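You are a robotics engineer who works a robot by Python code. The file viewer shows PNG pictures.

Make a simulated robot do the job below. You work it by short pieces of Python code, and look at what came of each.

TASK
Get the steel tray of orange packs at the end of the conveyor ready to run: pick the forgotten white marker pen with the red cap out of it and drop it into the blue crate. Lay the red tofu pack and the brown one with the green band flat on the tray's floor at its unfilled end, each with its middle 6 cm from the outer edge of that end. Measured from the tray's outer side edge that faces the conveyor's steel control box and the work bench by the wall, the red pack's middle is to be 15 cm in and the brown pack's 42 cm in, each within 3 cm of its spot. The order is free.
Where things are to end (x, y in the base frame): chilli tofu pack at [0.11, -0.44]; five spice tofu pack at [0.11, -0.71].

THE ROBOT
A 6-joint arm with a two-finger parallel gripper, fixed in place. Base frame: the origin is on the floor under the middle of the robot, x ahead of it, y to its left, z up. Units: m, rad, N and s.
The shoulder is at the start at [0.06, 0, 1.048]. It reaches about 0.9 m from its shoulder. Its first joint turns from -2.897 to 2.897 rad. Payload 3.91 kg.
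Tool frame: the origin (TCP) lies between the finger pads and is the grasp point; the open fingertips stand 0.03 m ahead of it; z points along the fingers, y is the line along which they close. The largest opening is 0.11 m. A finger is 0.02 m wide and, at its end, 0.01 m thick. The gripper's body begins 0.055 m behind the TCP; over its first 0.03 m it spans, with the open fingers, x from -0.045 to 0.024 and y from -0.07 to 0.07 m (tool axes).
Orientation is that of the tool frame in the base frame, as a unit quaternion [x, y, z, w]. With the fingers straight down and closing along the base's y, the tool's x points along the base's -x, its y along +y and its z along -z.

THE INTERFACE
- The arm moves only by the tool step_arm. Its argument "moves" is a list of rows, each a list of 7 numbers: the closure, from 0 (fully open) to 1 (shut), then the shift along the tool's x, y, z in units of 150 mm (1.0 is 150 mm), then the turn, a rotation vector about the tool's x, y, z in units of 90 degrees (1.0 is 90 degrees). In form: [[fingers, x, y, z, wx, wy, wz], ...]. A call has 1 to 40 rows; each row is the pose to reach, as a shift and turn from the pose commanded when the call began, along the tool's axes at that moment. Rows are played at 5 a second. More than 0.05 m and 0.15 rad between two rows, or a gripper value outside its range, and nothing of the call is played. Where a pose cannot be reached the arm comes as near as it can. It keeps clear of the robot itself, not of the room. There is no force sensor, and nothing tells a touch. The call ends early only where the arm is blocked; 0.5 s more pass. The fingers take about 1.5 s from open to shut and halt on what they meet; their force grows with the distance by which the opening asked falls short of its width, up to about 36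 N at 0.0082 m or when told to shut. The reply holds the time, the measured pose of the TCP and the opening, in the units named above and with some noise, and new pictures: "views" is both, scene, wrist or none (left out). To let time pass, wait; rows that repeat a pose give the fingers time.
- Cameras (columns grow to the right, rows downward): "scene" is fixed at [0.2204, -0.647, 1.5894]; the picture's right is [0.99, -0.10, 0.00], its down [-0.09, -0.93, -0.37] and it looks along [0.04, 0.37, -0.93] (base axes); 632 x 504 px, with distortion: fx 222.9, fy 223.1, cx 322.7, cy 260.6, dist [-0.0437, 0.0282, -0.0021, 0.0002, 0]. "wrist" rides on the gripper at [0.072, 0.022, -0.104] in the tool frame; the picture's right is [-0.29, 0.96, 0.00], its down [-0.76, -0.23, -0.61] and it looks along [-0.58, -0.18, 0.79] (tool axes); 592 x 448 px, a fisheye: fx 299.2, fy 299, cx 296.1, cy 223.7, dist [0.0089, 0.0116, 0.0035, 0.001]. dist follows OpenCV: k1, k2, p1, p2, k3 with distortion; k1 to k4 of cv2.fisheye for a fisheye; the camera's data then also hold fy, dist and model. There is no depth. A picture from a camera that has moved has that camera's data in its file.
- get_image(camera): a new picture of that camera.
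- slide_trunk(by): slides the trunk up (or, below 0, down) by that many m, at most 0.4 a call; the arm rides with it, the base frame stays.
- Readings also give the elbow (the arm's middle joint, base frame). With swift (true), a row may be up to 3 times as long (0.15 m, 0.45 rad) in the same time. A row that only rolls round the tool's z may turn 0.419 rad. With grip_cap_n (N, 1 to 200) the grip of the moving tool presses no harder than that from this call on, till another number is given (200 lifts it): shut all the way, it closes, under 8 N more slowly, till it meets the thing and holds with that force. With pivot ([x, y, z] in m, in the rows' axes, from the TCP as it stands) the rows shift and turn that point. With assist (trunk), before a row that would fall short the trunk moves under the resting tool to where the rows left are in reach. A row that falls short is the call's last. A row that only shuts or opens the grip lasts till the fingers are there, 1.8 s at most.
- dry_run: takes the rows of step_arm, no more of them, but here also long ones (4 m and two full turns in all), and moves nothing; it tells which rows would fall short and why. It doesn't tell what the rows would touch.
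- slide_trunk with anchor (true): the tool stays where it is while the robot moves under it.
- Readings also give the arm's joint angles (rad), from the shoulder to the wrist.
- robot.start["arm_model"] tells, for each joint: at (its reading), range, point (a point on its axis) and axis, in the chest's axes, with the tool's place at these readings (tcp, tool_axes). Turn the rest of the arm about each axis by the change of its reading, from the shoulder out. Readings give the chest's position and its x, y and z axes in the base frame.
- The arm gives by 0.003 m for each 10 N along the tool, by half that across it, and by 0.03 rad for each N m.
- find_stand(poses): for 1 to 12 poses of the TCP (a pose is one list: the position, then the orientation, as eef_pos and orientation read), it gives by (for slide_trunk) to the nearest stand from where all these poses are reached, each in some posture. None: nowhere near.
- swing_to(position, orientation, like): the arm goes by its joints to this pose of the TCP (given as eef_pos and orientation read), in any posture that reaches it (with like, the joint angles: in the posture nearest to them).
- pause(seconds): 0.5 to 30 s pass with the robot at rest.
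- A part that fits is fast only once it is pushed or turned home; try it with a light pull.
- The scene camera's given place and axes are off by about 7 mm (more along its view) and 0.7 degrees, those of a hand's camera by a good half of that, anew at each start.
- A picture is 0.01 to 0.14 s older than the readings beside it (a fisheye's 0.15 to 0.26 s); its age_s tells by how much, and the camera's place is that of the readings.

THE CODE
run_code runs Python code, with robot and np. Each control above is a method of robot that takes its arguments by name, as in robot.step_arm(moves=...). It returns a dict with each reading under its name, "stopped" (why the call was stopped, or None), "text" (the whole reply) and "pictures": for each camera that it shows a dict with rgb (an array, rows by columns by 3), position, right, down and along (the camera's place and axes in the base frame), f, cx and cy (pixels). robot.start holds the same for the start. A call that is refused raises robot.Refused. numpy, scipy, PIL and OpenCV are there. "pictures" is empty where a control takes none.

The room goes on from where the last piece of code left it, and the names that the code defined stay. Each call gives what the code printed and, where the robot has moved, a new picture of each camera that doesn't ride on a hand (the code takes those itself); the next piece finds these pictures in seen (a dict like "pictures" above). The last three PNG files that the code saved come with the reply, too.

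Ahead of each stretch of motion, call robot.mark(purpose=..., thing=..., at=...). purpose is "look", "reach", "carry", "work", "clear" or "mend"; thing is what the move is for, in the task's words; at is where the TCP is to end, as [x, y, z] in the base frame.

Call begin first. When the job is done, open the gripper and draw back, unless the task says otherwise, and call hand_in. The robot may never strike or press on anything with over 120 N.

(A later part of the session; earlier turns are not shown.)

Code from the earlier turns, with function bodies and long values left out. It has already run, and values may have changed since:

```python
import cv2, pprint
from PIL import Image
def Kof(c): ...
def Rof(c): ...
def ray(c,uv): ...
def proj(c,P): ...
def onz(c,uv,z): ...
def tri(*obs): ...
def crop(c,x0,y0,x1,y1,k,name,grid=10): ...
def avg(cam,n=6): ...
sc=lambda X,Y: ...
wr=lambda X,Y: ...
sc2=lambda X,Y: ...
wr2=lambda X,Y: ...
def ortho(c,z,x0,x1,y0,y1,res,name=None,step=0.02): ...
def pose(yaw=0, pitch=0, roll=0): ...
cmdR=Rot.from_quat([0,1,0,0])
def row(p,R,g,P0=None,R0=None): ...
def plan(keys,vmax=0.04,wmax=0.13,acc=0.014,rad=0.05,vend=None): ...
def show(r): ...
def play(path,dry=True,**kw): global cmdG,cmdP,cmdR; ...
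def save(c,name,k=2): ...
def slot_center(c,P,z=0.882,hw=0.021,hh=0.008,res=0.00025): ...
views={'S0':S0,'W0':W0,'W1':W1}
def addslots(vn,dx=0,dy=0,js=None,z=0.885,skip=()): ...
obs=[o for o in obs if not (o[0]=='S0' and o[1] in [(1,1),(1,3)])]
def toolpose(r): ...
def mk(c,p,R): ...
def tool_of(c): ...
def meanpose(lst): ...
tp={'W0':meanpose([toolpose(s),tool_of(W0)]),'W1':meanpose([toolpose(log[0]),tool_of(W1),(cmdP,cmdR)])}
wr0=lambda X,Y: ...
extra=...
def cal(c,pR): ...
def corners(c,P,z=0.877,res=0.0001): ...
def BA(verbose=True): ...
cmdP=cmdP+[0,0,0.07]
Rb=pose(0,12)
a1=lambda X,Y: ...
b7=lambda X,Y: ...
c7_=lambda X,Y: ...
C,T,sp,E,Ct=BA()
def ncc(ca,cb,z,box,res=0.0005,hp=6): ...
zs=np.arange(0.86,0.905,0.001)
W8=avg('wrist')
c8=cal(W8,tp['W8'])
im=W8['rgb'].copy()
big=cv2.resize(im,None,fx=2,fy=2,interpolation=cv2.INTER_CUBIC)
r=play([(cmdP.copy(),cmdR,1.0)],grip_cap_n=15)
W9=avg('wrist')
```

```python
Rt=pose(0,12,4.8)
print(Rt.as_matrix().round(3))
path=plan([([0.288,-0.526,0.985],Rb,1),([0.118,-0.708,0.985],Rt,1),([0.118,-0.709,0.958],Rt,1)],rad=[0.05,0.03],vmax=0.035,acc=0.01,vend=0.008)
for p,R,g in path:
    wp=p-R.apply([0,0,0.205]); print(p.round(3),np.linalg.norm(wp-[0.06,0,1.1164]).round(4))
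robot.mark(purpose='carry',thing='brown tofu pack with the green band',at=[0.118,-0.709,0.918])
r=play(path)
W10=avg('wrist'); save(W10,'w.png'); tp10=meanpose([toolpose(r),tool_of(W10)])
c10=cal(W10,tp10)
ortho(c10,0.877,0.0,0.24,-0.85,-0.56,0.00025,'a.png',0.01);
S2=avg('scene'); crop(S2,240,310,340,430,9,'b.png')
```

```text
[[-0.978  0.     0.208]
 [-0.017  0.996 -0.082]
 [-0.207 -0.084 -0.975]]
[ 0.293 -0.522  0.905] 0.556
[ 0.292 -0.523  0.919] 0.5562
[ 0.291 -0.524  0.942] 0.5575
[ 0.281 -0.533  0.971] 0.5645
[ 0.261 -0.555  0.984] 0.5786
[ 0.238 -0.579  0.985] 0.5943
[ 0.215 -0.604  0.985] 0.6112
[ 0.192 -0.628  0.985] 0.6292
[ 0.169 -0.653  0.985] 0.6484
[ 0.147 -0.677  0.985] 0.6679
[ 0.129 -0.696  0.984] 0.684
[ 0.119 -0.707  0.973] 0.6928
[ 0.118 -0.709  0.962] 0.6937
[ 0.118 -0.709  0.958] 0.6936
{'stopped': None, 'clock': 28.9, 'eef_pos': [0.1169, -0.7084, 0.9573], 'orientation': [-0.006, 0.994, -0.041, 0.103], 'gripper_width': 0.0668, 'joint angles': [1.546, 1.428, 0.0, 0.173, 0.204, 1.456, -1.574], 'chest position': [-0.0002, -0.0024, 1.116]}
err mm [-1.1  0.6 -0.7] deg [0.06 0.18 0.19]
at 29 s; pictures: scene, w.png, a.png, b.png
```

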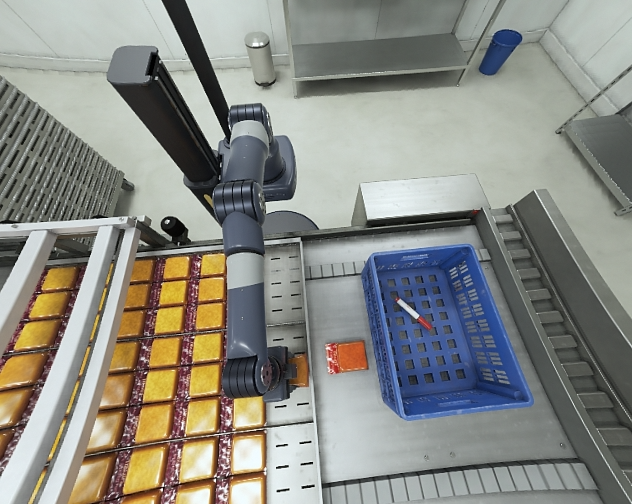

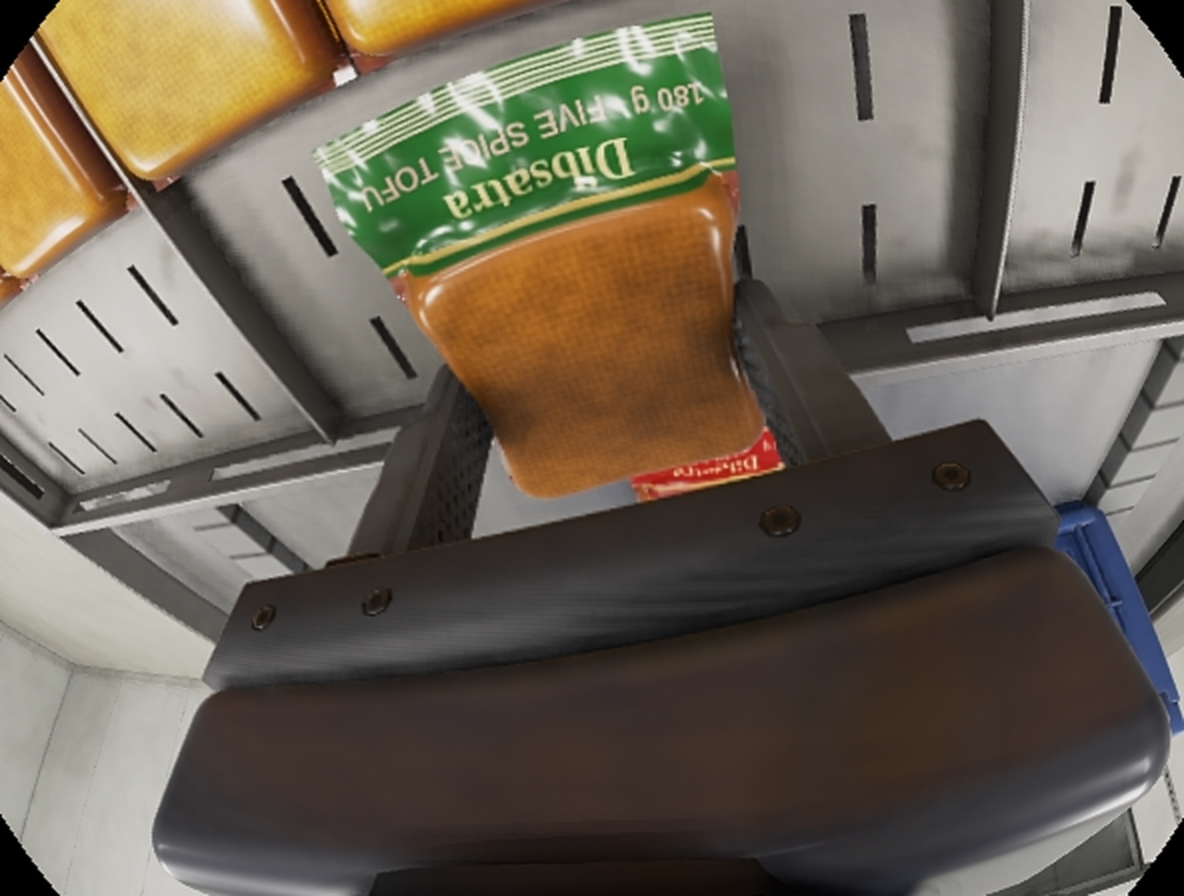

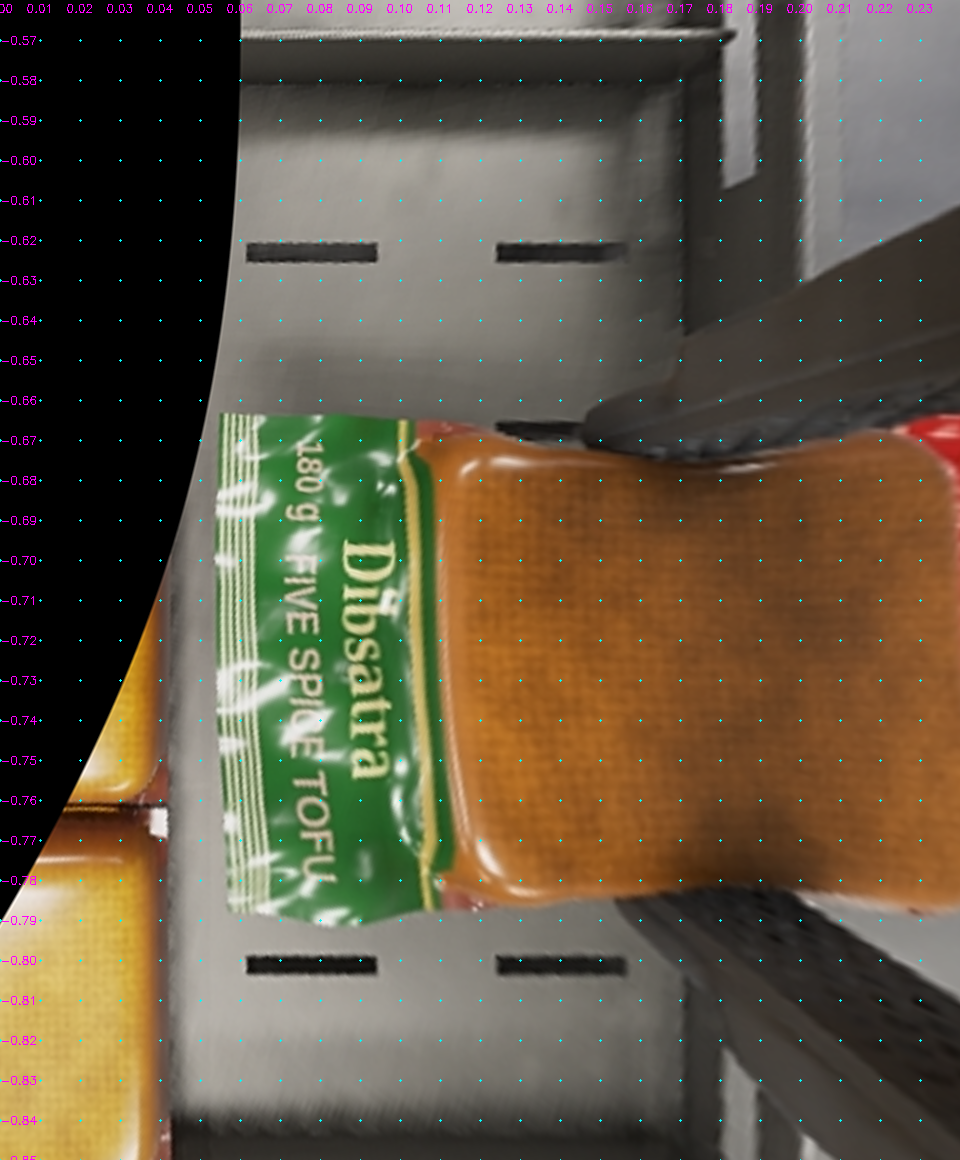

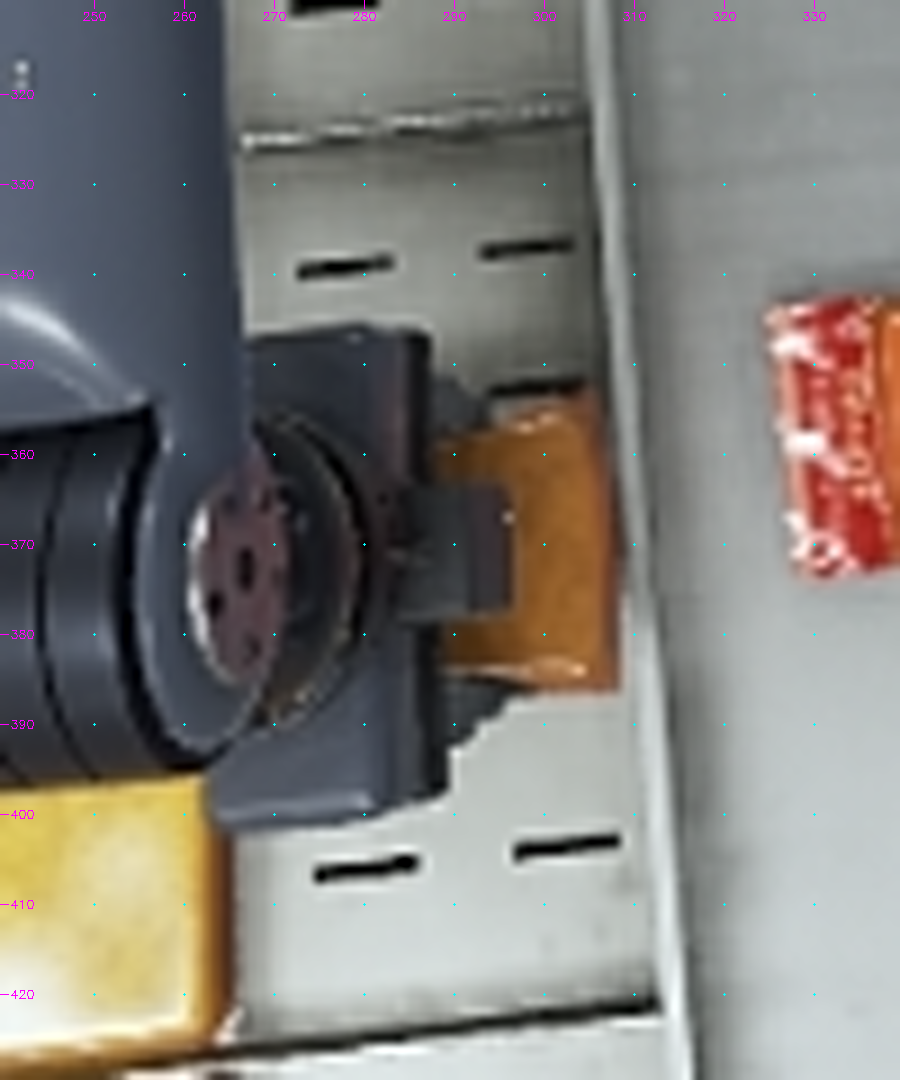

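```python
for k in [(0,6),(1,6),(0,10),(1,10)]:
    uv,inf=slot_center(c10,sp(k),0.877); print(k,inf[0].round(4),sp(k).round(4),round(inf[1],4))
cS=mk(S2,C['S0']['position'],Rof(C['S0']))
def prof(c,z,y,x0,x1):
    xs=np.arange(x0,x1,0.001); uv=proj(c,np.c_[xs,np.full(len(xs),y),np.full(len(xs),z)]).astype(np.float32)
    v=cv2.remap(c['rgb'],uv[None,:,0],uv[None,:,1],cv2.INTER_LINEAR)[0]
    return [(round(x,3),tuple(int(q) for q in a)) for x,a in zip(xs,v)]
for y in (-0.675,-0.71,-0.745): print(y,[(float(a),b) for a,b in prof(cS,0.931,y,0.16,0.177)])
for y in (-0.64,-0.78): print('rim',y,[(float(a),b[1]) for a,b in prof(cS,0.905,y,0.162,0.186)])
print('flap',onz(c10,(356,6.5),0.935).round(4),onz(c10,(156,75),0.930).round(4),onz(c10,(245,32),0.933).round(4))
print('orange',onz(c10,(178,38),0.889).round(4),onz(c10,(80,95),0.889).round(4))
for uv in [(480,168.7),(140,248)]: print('rim',[onz(c10,uv,z).round(4) for z in (0.9,0.904,0.908)])
ortho(c10,0.905,0.02,0.22,-0.85,-0.56,0.00025,'a.png',0.01);
ortho(cS,0.918,0.1,0.22,-0.82,-0.6,0.0002,'b.png',0.01);
```

```text
Traceback (most recent call last):
  File "code25", line 3, in <module>
    uv,inf=slot_center(c10,sp(k),0.877); print(k,inf[0].round(4),sp(k).round(4),round(inf[1],4))
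                                                 ~~~^^^
TypeError: 'NoneType' object is not subscriptable
at 29 s; pictures: none, as the robot has not moved
```

```python
for k in [(0,6),(1,6),(0,10),(1,10)]:
    uv,inf=slot_center(c10,sp(k)+[-0.002,-0.001,0],0.877,hw=0.019,hh=0.006)
    if uv is not None: print(k,inf[0].round(4),sp(k).round(4),round(inf[1],4))
cS=mk(S2,C['S0']['position'],Rof(C['S0']))
def prof(c,z,y,x0,x1):
    xs=np.arange(x0,x1,0.001); uv=proj(c,np.c_[xs,np.full(len(xs),y),np.full(len(xs),z)]).astype(np.float32)
    v=cv2.remap(c['rgb'],uv[None,:,0],uv[None,:,1],cv2.INTER_LINEAR)[0]
    return [(round(x,3),tuple(int(q) for q in a)) for x,a in zip(xs,v)]
for y in (-0.675,-0.71,-0.745): print(y,[(float(a),b) for a,b in prof(cS,0.931,y,0.162,0.177)])
for y in (-0.64,-0.78): print('rim',y,[(float(a),b[1]) for a,b in prof(cS,0.905,y,0.162,0.186)])
print('flap',onz(c10,(356,6.5),0.935).round(4),onz(c10,(156,75),0.930).round(4),onz(c10,(245,32),0.933).round(4))
print('orange',onz(c10,(178,38),0.889).round(4),onz(c10,(80,95),0.889).round(4))
ortho(c10,0.905,0.02,0.22,-0.85,-0.56,0.00025,'a.png',0.01);
ortho(cS,0.918,0.1,0.22,-0.82,-0.6,0.0002,'b.png',0.01);
```

```text
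(1, 6) [ 0.1398 -0.6231  0.877 ] [ 0.1427 -0.6207  0.877 ] 0.0328
(0, 10) [ 0.078  -0.8012  0.877 ] [ 0.0801 -0.7999  0.877 ] 0.0323
(1, 10) [ 0.1404 -0.8013  0.877 ] [ 0.143  -0.7998  0.877 ] 0.0323
-0.675 [(0.162, (106, 67, 44)), (0.163, (104, 67, 45)), (0.164, (101, 66, 47)), (0.165, (96, 65, 49)), (0.166, (90, 63, 50)), (0.167, (84, 62, 52)), (0.168, (78, 61, 53)), (0.169, (71, 60, 53)), (0.17, (78, 71, 66)), (0.171, (93, 90, 86)), (0.172, (107, 107, 104)), (0.173, (125, 126, 123)), (0.174, (140, 143, 141)), (0.175, (154, 157, 155)), (0.176, (150, 153, 151))]
-0.71 [(0.162, (148, 92, 46)), (0.163, (145, 90, 46)), (0.164, (141, 86, 47)), (0.165, (132, 80, 46)), (0.166, (122, 74, 46)), (0.167, (110, 67, 44)), (0.168, (95, 59, 41)), (0.169, (81, 51, 38)), (0.17, (80, 58, 47)), (0.171, (84, 69, 62)), (0.172, (90, 82, 77)), (0.173, (109, 104, 99)), (0.174, (129, 127, 124)), (0.175, (142, 143, 140)), (0.176, (142, 144, 141))]
-0.745 [(0.162, (138, 89, 55)), (0.163, (134, 86, 56)), (0.164, (129, 85, 58)), (0.165, (127, 88, 65)), (0.166, (125, 91, 73)), (0.167, (136, 109, 94)), (0.168, (157, 137, 126)), (0.169, (178, 166, 158)), (0.17, (180, 173, 167)), (0.171, (179, 177, 174)), (0.172, (180, 183, 180)), (0.173, (185, 189, 188)), (0.174, (190, 196, 194)), (0.175, (192, 198, 197)), (0.176, (192, 198, 197))]
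rim -0.64 [(0.162, 86), (0.163, 86), (0.164, 85), (0.165, 80), (0.166, 74), (0.167, 67), (0.168, 78), (0.169, 97), (0.17, 116), (0.171, 129), (0.172, 142), (0.173, 155), (0.174, 152), (0.175, 147), (0.176, 141), (0.177, 126), (0.178, 111), (0.179, 95), (0.18, 95), (0.181, 94), (0.182, 93), (0.183, 97), (0.184, 100), (0.185, 103)]
rim -0.78 [(0.162, 183), (0.163, 184), (0.164, 184), (0.165, 184), (0.166, 182), (0.167, 181), (0.168, 182), (0.169, 183), (0.17, 185), (0.171, 195), (0.172, 205), (0.173, 212), (0.174, 213), (0.175, 214), (0.176, 199), (0.177, 171), (0.178, 146), (0.179, 126), (0.18, 107), (0.181, 93), (0.182, 101), (0.183, 109), (0.184, 115), (0.185, 118)]
flap [ 0.0448 -0.6696  0.935 ] [ 0.0467 -0.7548  0.93  ] [ 0.0437 -0.7108  0.933 ]
orange [ 0.0404 -0.7566  0.889 ] [ 0.0415 -0.839   0.889 ]
at 29 s; pictures: a.png, b.png
```

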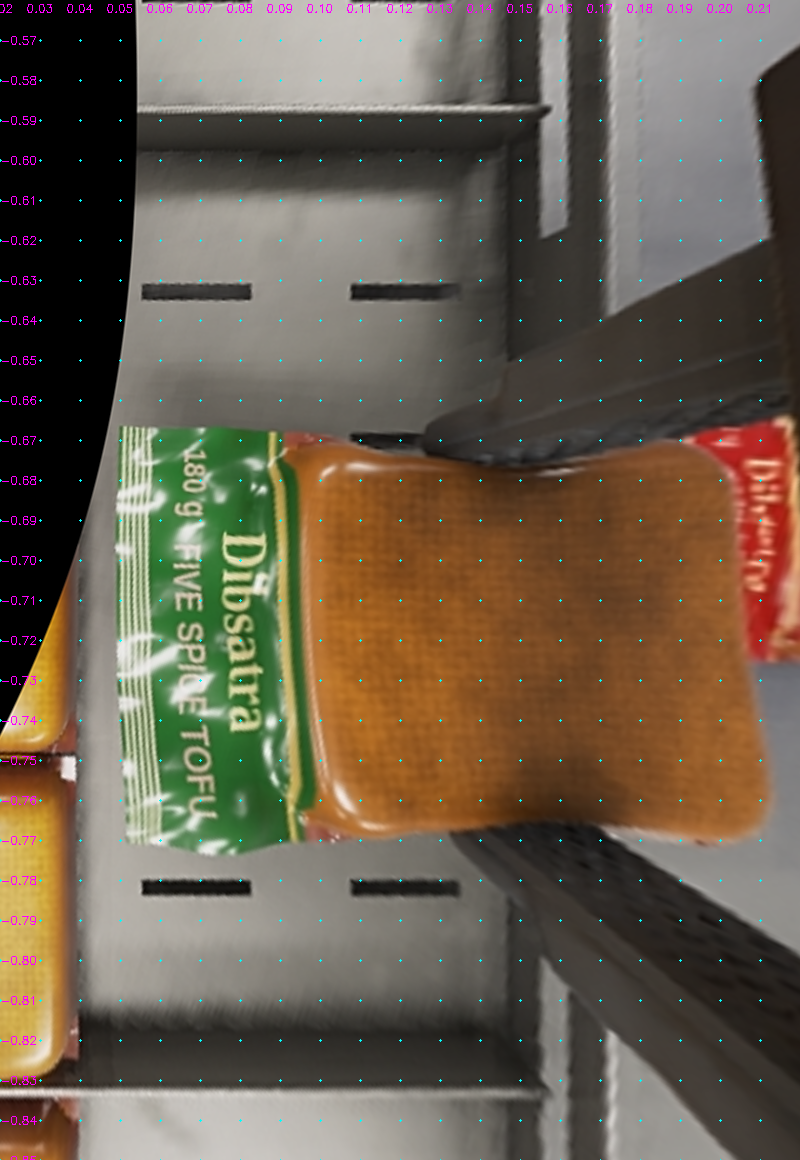

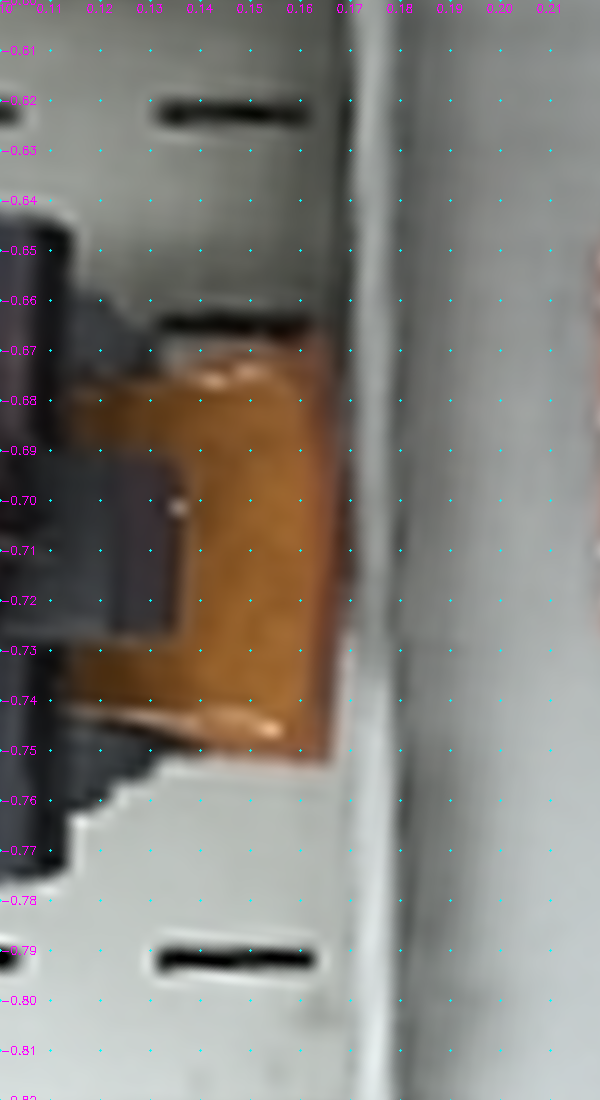

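```python
robot.mark(purpose='carry',thing='brown tofu pack with the green band',at=[0.1152,-0.709,0.9175])
path=plan([([0.114,-0.709,0.945],Rt,1),([0.114,-0.709,0.928],Rt,1),([0.1152,-0.709,0.9175],Rt,1)],rad=0.005,vmax=0.012,acc=0.006,vend=0.004)
print(len(path))
r=play(path)
W11=avg('wrist'); save(W11,'w.png'); tp11=meanpose([toolpose(r),tool_of(W11)])
c11=cal(W11,tp11)
ortho(c11,0.889,0.0,0.24,-0.85,-0.56,0.00025,'a.png',0.01);
S3=avg('scene'); cS=mk(S3,C['S0']['position'],Rof(C['S0'])); ortho(cS,0.895,0.0,0.22,-0.82,-0.6,0.0002,'b.png',0.01);
```

```text
6
{'stopped': None, 'clock': 30.3, 'eef_pos': [0.115, -0.7094, 0.9185], 'orientation': [-0.006, 0.994, -0.041, 0.103], 'gripper_width': 0.0668, 'joint angles': [1.55, 1.478, 0.0, 0.185, 0.206, 1.395, -1.59], 'chest position': [-0.0002, -0.0023, 1.116]}
err mm [-0.2 -0.4  1. ] deg [0.06 0.18 0.19]
at 30 s; pictures: scene, w.png, a.png, b.png
```

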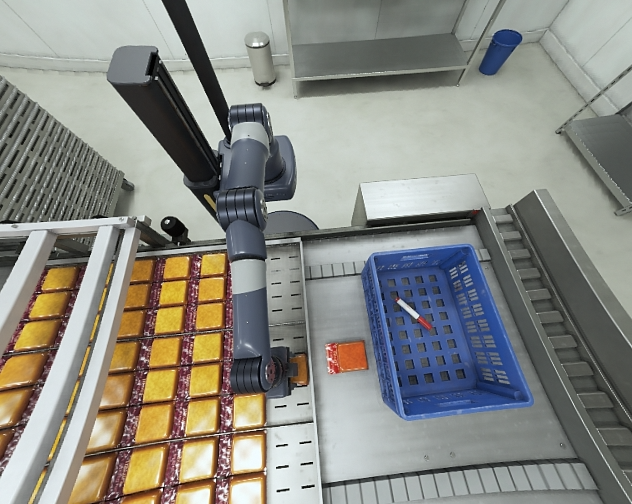

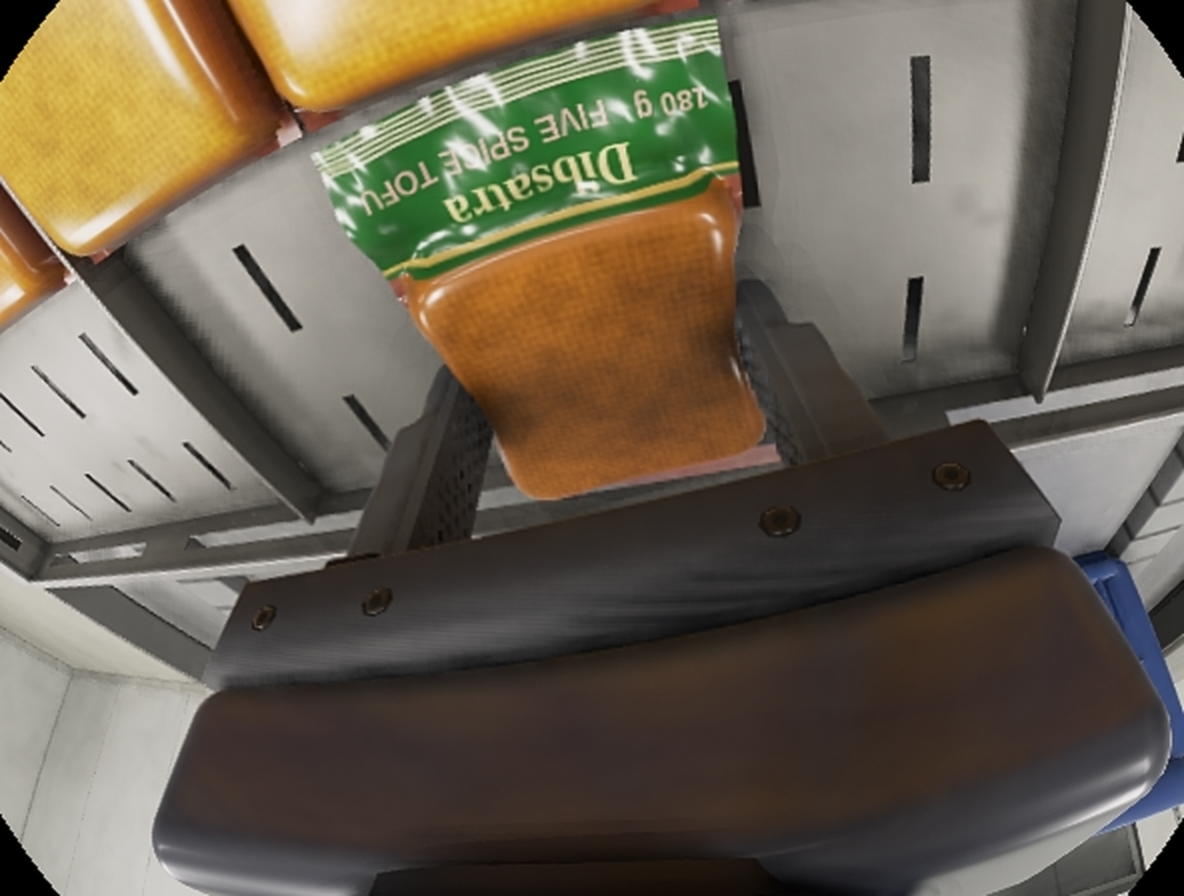

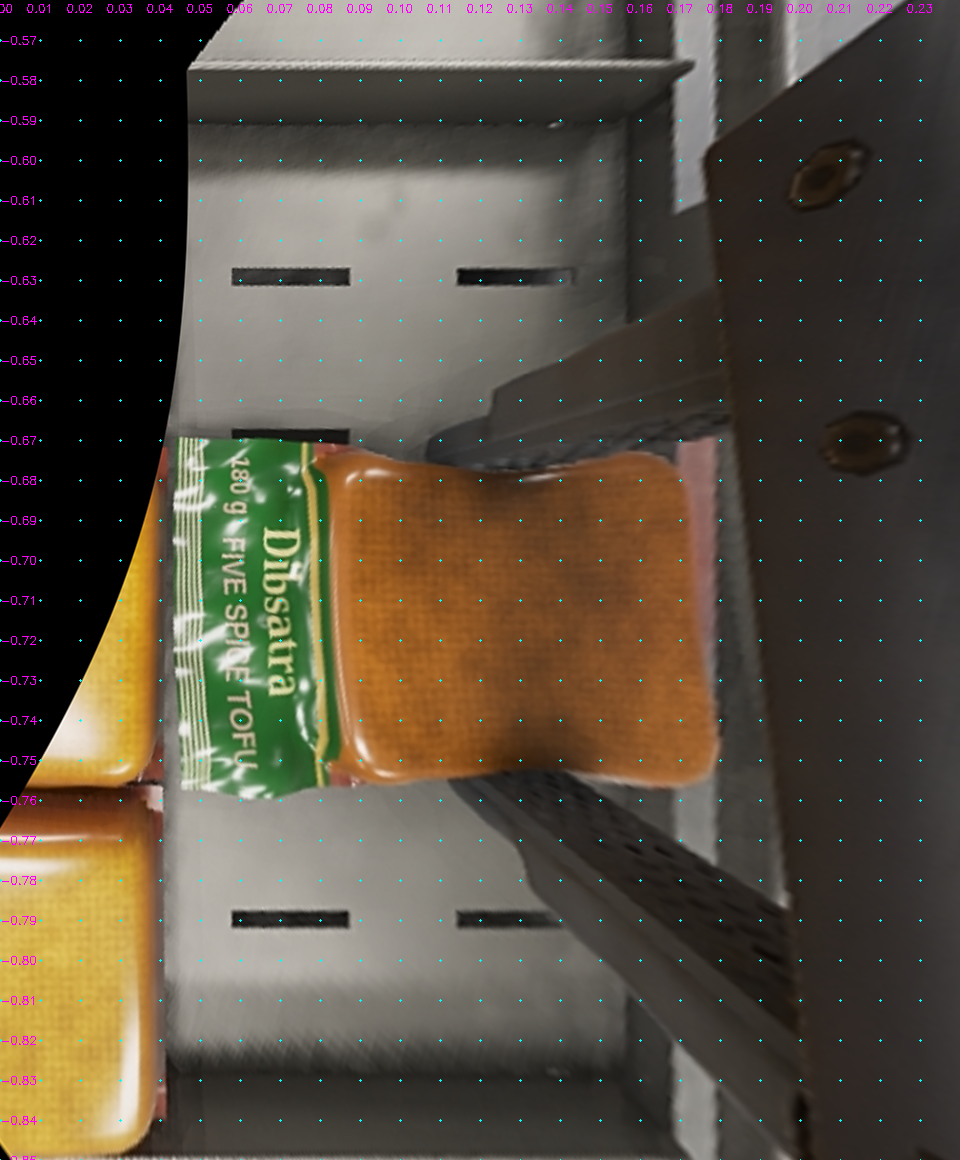

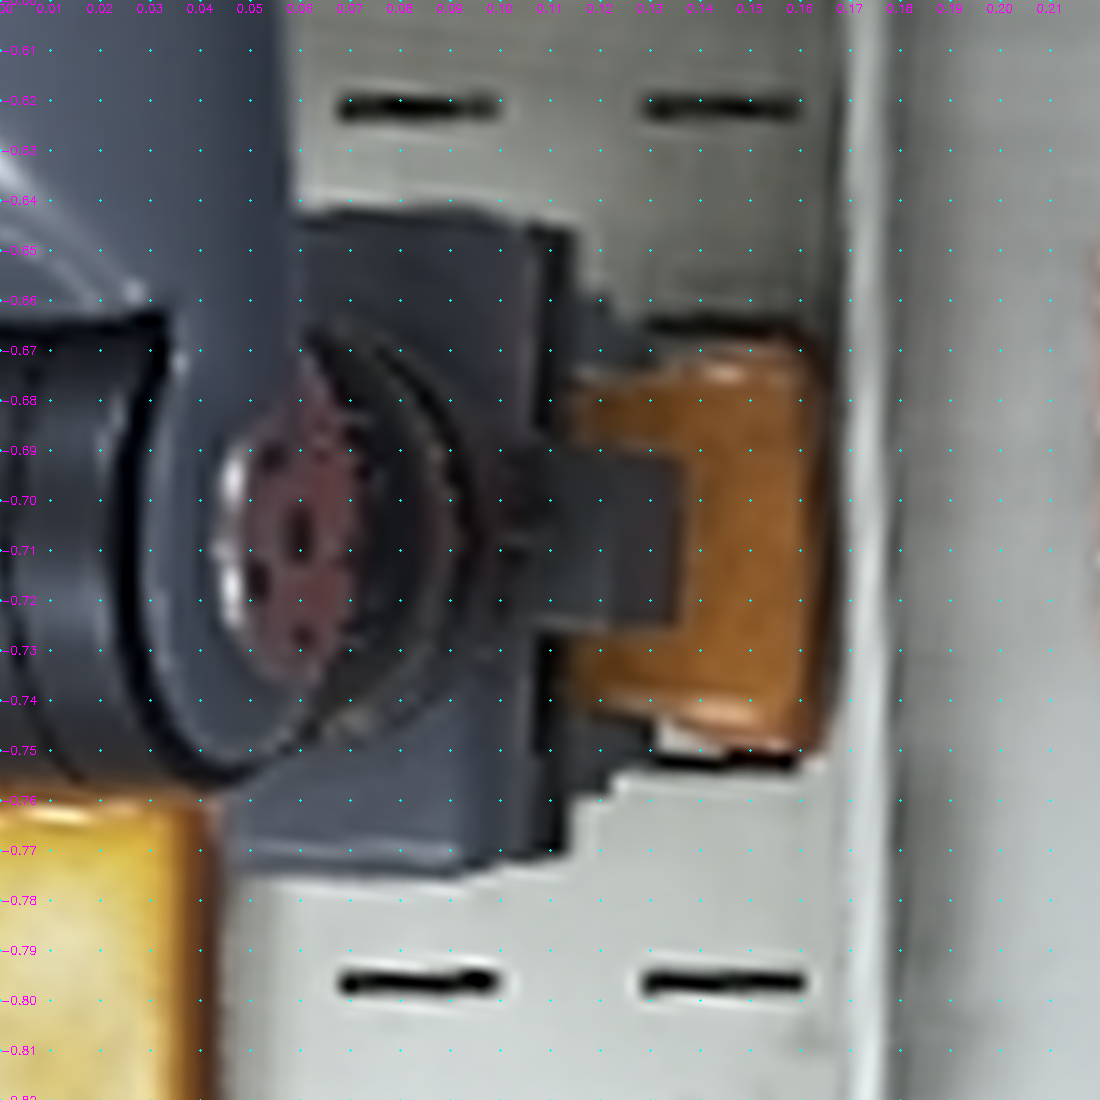

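```python
robot.mark(purpose='clear',thing='brown tofu pack with the green band',at=[0.1152,-0.705,0.975])
r=play([(cmdP.copy(),cmdR,0.0)])
W12=avg('wrist'); save(W12,'c.png'); tp12=meanpose([toolpose(r),tool_of(W12)])
Rr=pose(0,24,2.3)
path=plan([([0.116,-0.706,0.985],Rt,0),([0.275,-0.686,0.985],Rr,0),([0.281,-0.688,0.945],Rr,0)],rad=[0.045,0.035],vmax=0.04,vend=0.008)
for p,R,g in path:
    wp=p-R.apply([0,0,0.205]); print(p.round(3),np.linalg.norm(wp-[0.06,-0.002,1.116]).round(4))
robot.mark(purpose='reach',thing='red tofu pack',at=[0.287,-0.688,0.899])
r=play(path)
W13=avg('wrist'); tp13=meanpose([toolpose(r),tool_of(W13)]); c13=cal(W13,tp13)
ortho(c13,0.8745,0.14,0.4,-0.8,-0.58,0.00025,'a.png',0.01);
S4=avg('scene'); cS=mk(S4,C['S0']['position'],Rof(C['S0'])); ortho(cS,0.889,0.0,0.4,-0.85,-0.55,0.0003,'b.png',0.02);
```

```text
{'stopped': None, 'clock': 31.7, 'eef_pos': [0.1165, -0.7096, 0.9174], 'orientation': [-0.005, 0.994, -0.041, 0.104], 'gripper_width': 0.11, 'joint angles': [1.552, 1.48, 0.0, 0.185, 0.213, 1.395, -1.592], 'chest position': [-0.0002, -0.0022, 1.116]}
err mm [ 1.3 -0.6 -0.1] deg [0.07 0.06 0.08]
[ 0.115 -0.709  0.925] 0.6901
[ 0.116 -0.708  0.946] 0.6897
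[ 0.13  -0.705  0.976] 0.6896
[ 0.167 -0.7    0.985] 0.6888
[ 0.206 -0.695  0.985] 0.6887
[ 0.241 -0.69   0.985] 0.6896
[ 0.267 -0.688  0.977] 0.6909
[ 0.278 -0.687  0.961] 0.6917
[ 0.28  -0.688  0.949] 0.6923
[ 0.281 -0.688  0.945] 0.6925
{'stopped': None, 'clock': 34.1, 'eef_pos': [0.2821, -0.6897, 0.945], 'orientation': [-0.002, 0.978, -0.018, 0.207], 'gripper_width': 0.11, 'joint angles': [1.37, 1.482, 0.0, 0.138, 0.405, 1.408, -1.417], 'chest position': [0.0002, -0.0022, 1.116]}
err mm [ 1.1 -1.7  0. ] deg [ 0.23  0.09 -0.21]
at 34 s; pictures: scene, c.png, a.png, b.png
```

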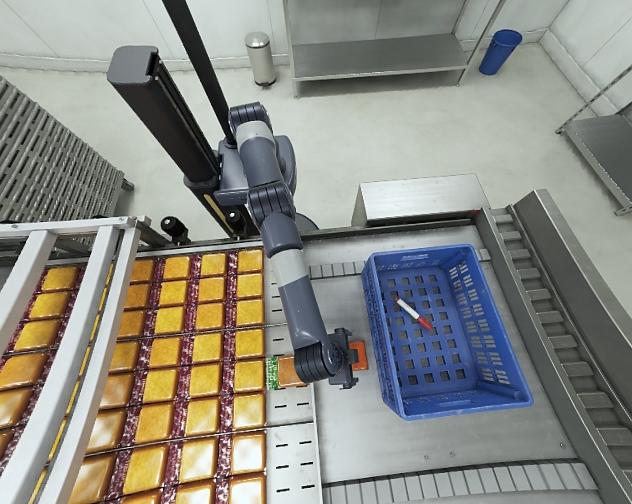

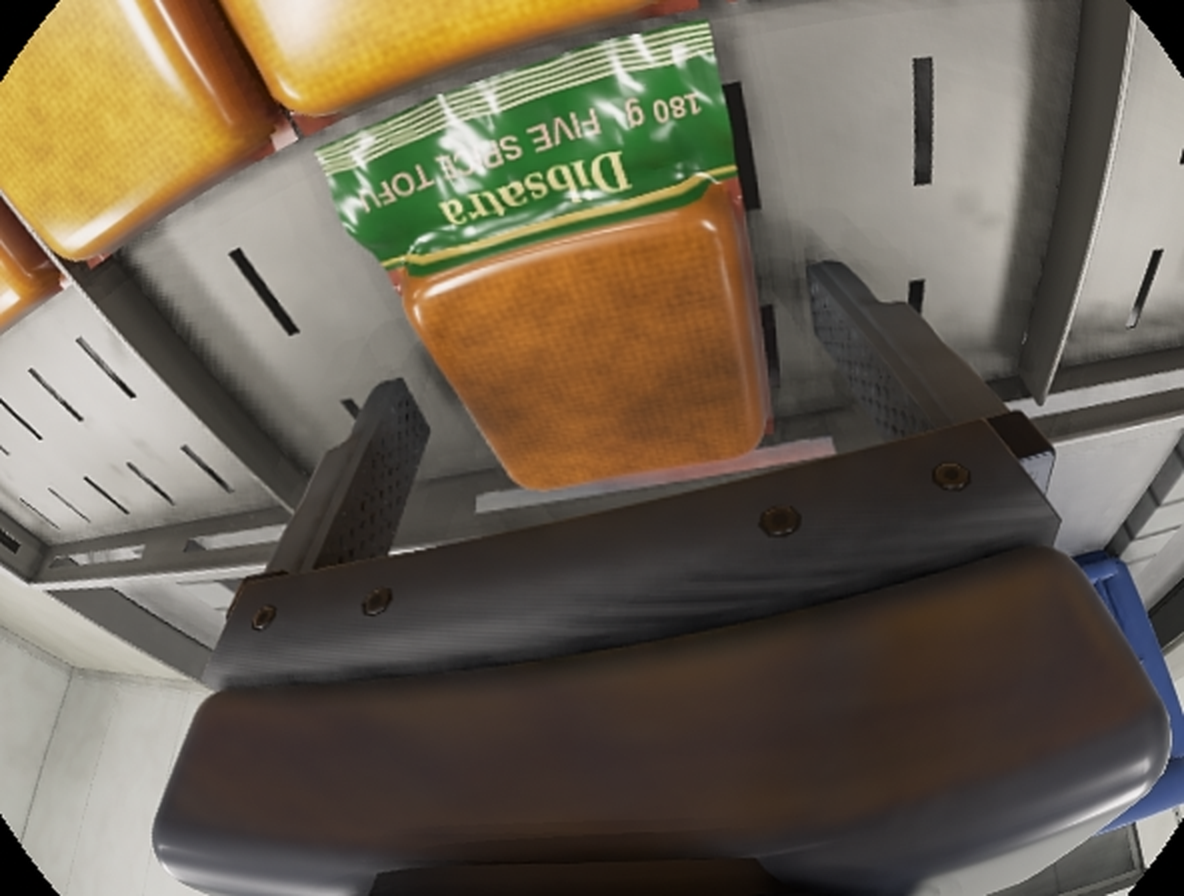

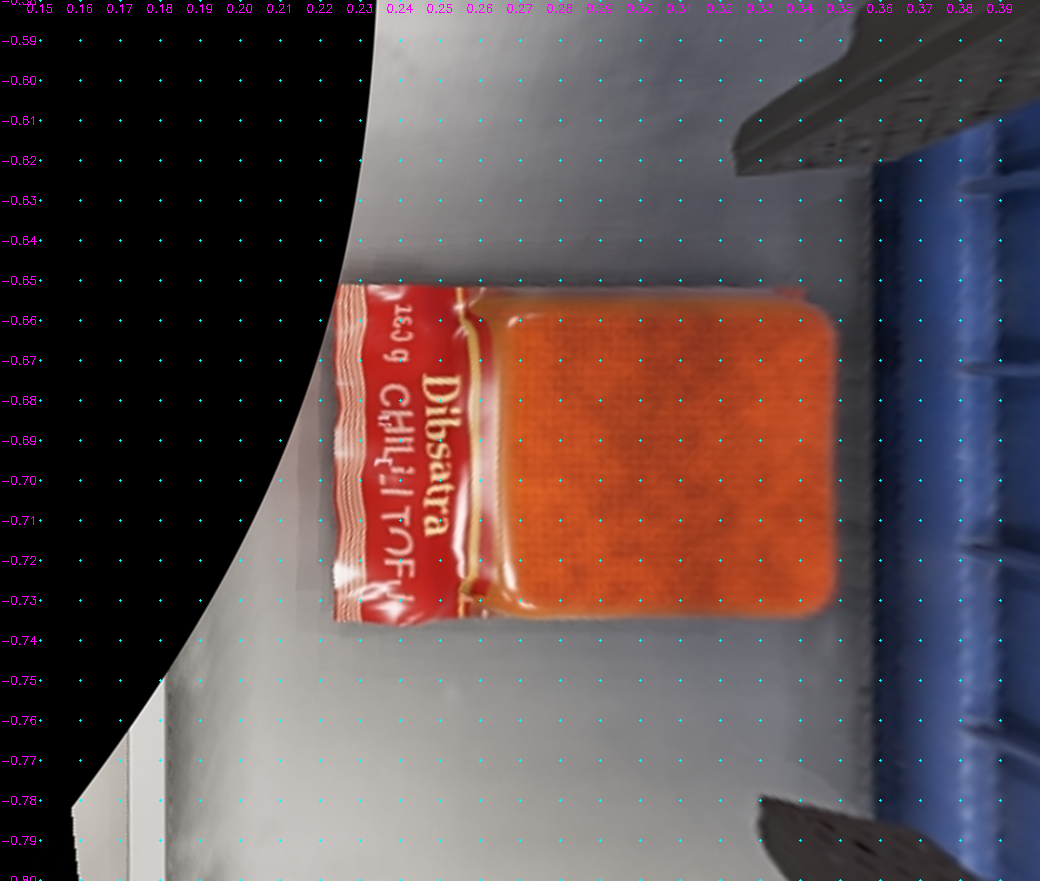

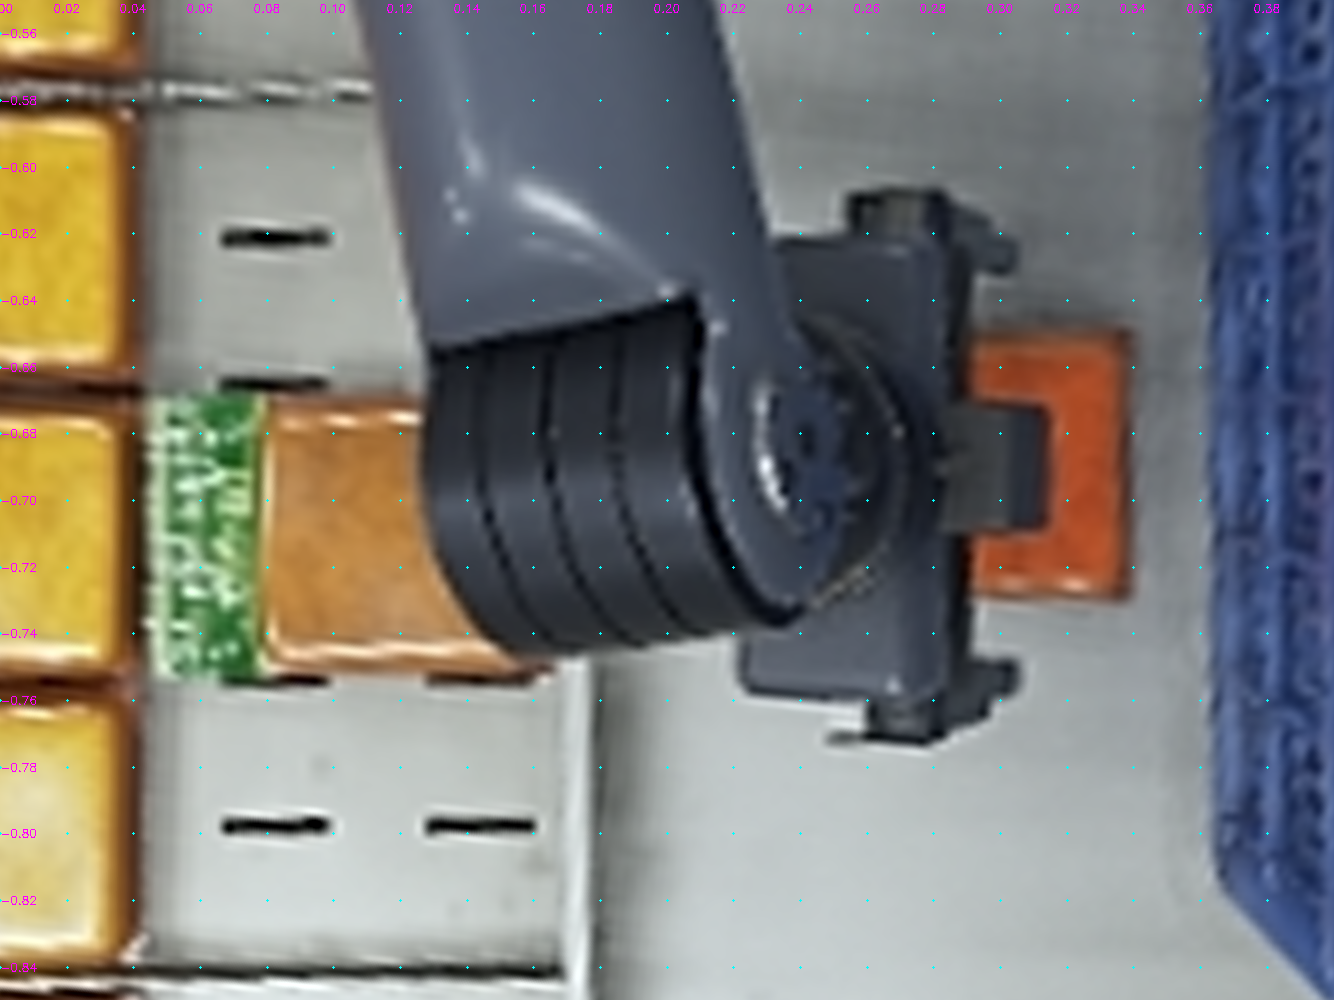

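```python
path=plan([([0.286,-0.689,0.8995],Rr,0.0)],vend=0.008)
path+=[(path[-1][0],Rr,1.0)]
r=play(path,grip_cap_n=11)
W14=avg('wrist'); save(W14,'w.png'); tp14=meanpose([toolpose(r),tool_of(W14)]); c14=cal(W14,tp14); print(tp14[0])
ortho(c14,0.8745,0.14,0.4,-0.8,-0.58,0.00025,'a.png',0.01);
S5=avg('scene'); cS=mk(S5,C['S0']['position'],Rof(C['S0'])); ortho(cS,0.8745,0.0,0.4,-0.85,-0.55,0.0003,'b.png',0.02);
```

```text
{'stopped': None, 'clock': 39.1, 'eef_pos': [0.2862, -0.6896, 0.8984], 'orientation': [-0.005, 0.978, -0.018, 0.209], 'gripper_width': 0.0707, 'joint angles': [1.365, 1.573, 0.0, 0.086, 0.412, 1.374, -1.435], 'chest position': [0.0002, -0.0021, 1.116]}
err mm [ 0.2 -0.6 -1.1] deg [ 0.16 -0.12  0.13]
[ 0.28593132 -0.69047401  0.89890463]
at 39 s; pictures: scene, w.png, a.png, b.png
```

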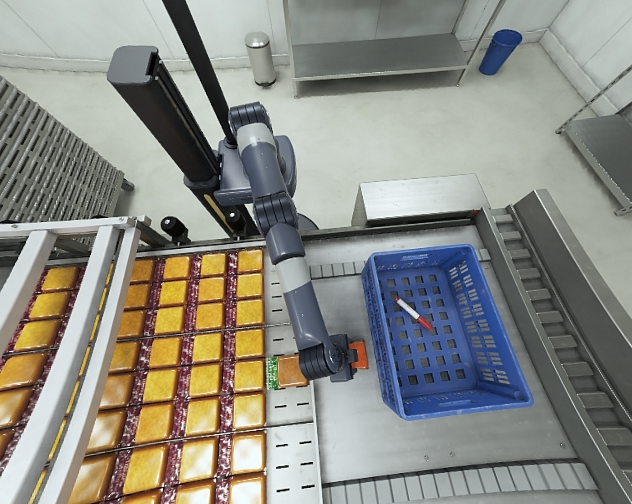

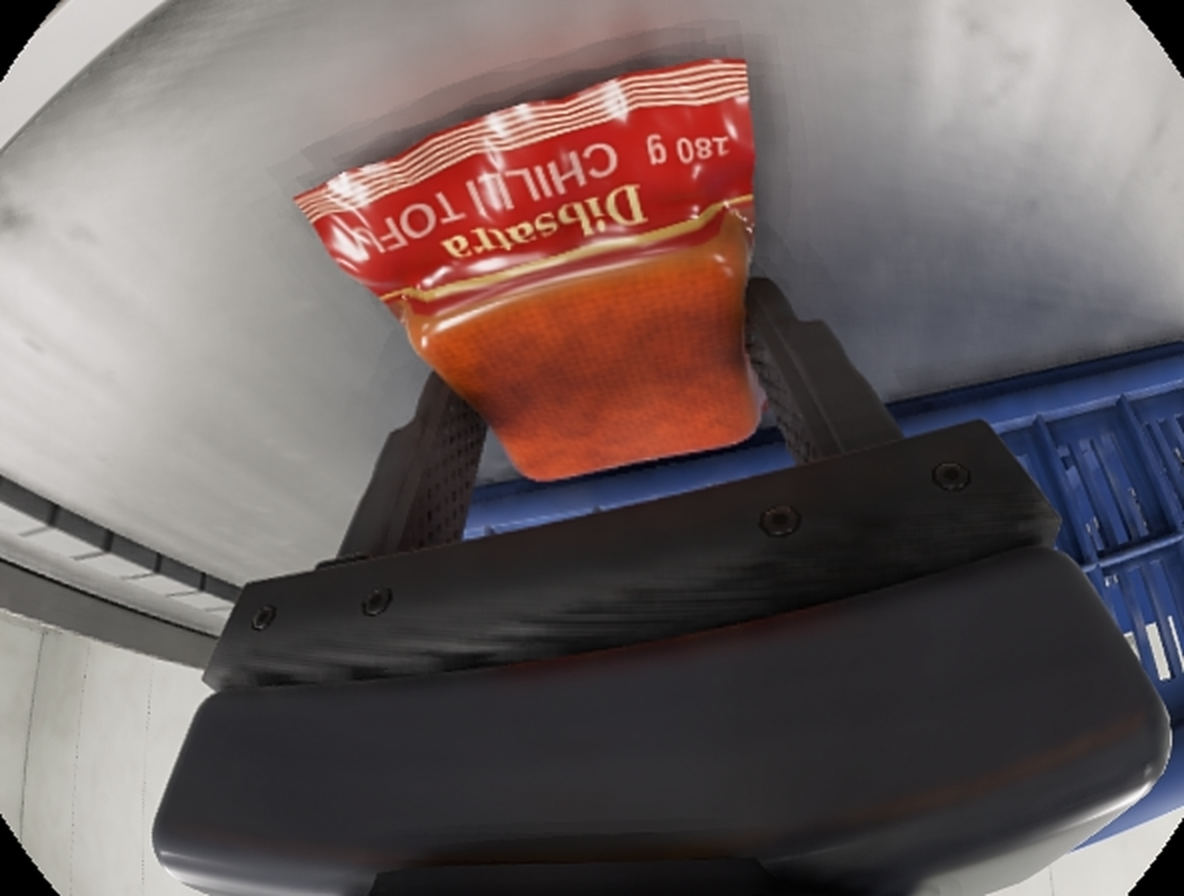

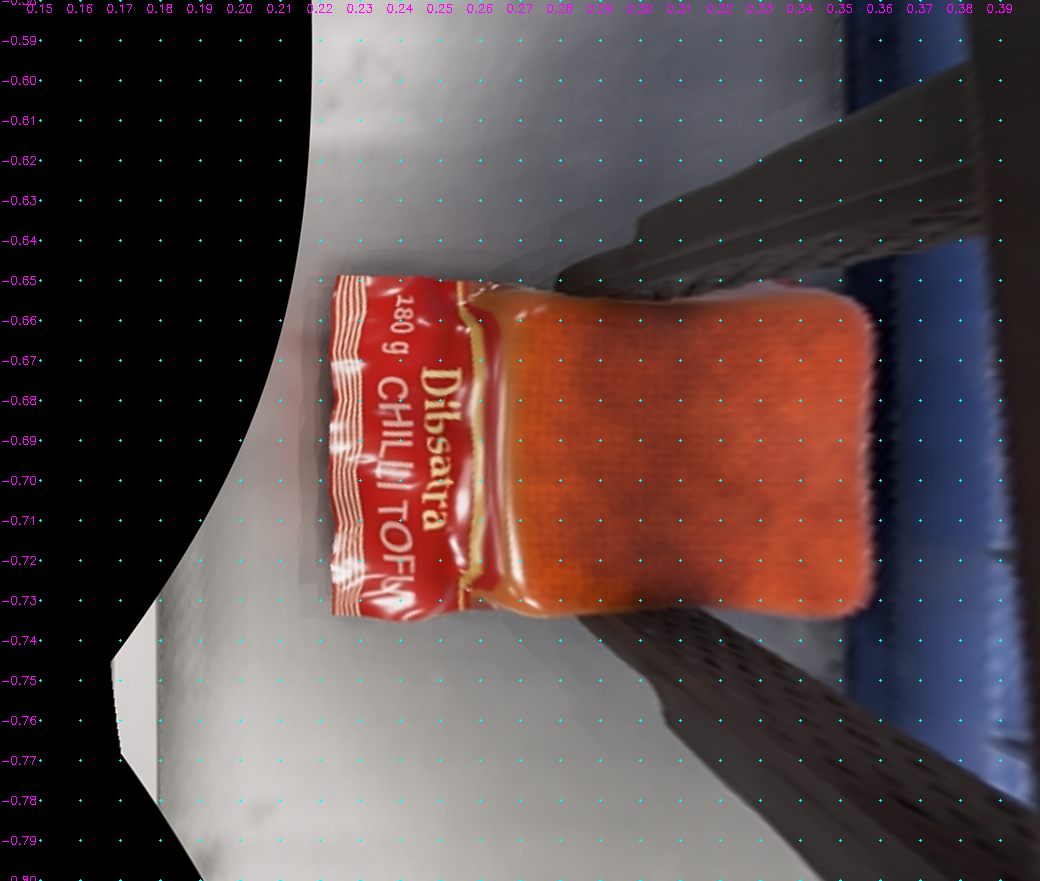

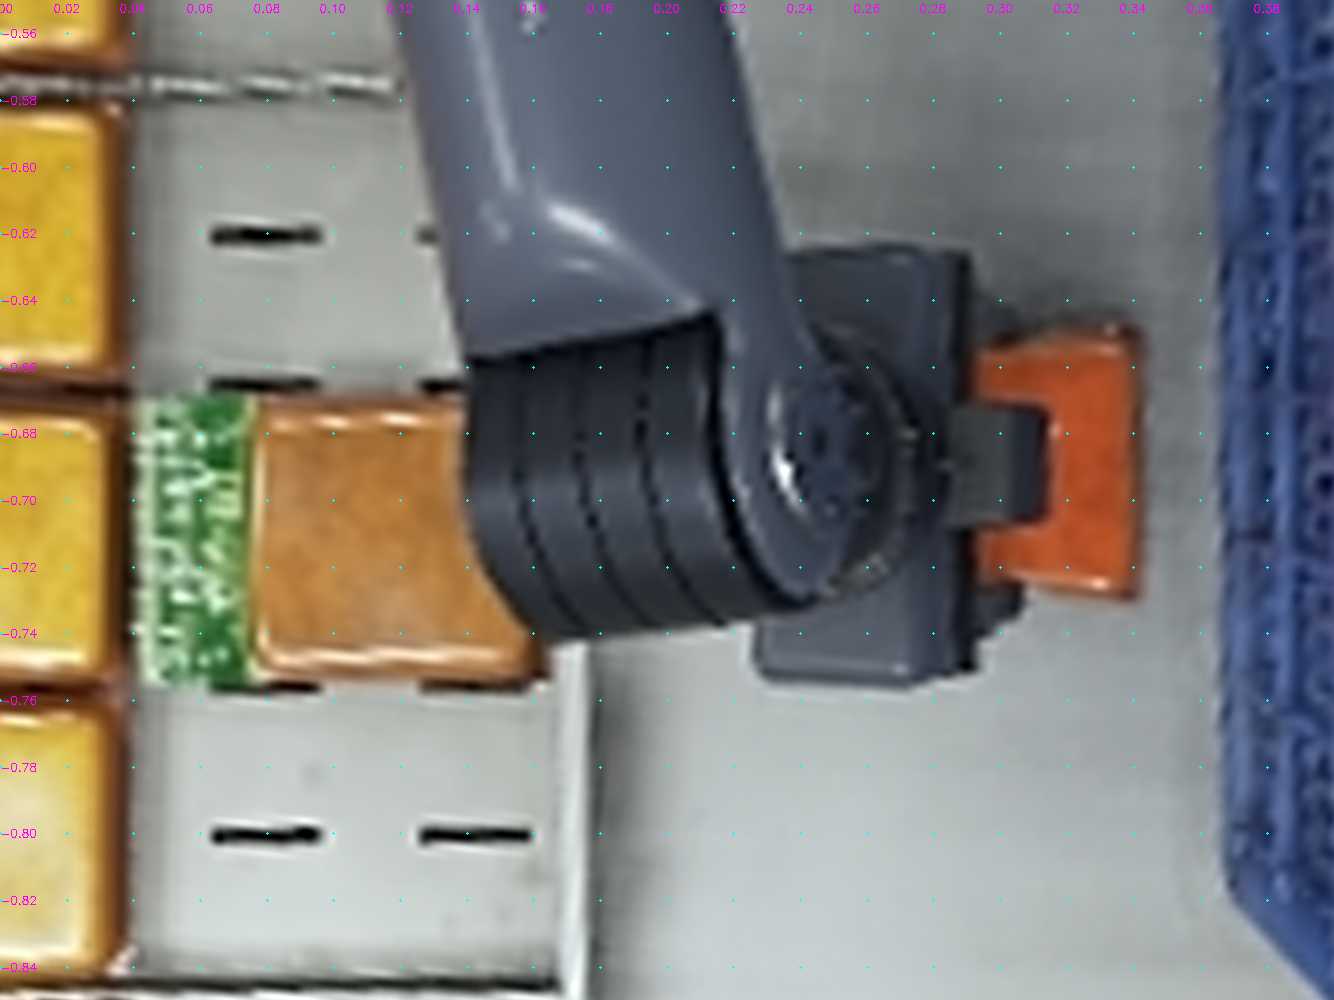

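```python
Rq=pose(0,24,1.2)
path=plan([([0.278,-0.680,0.985],Rr,1),([0.108,-0.442,0.985],Rq,1),([0.108,-0.442,0.956],Rq,1)],rad=[0.05,0.03],vmax=0.035,acc=0.01,vend=0.008)
robot.mark(purpose='carry',thing='red tofu pack',at=[0.108,-0.442,0.916])
r=play(path)
W15=avg('wrist'); save(W15,'w.png'); tp15=meanpose([toolpose(r),tool_of(W15)]); c15=cal(W15,tp15); print(tp15[0])
ortho(c15,0.877,0.0,0.24,-0.6,-0.3,0.00025,'a.png',0.01);
S6=avg('scene'); cS=mk(S6,C['S0']['position'],Rof(C['S0'])); ortho(cS,0.918,0.04,0.22,-0.55,-0.33,0.0002,'b.png',0.01);
```

```text
{'stopped': None, 'clock': 42.6, 'eef_pos': [0.1102, -0.4423, 0.9555], 'orientation': [-0.002, 0.978, -0.011, 0.209], 'gripper_width': 0.0698, 'joint angles': [1.649, 0.745, 0.0, 1.623, 0.567, 0.869, -2.046], 'chest position': [-0.0014, -0.0014, 1.1161]}
err mm [ 2.2 -0.3 -0.5] deg [-0.08 -0.13 -0.04]
[ 0.10905154 -0.44253266  0.95496628]
at 43 s; pictures: scene, w.png, a.png, b.png
```

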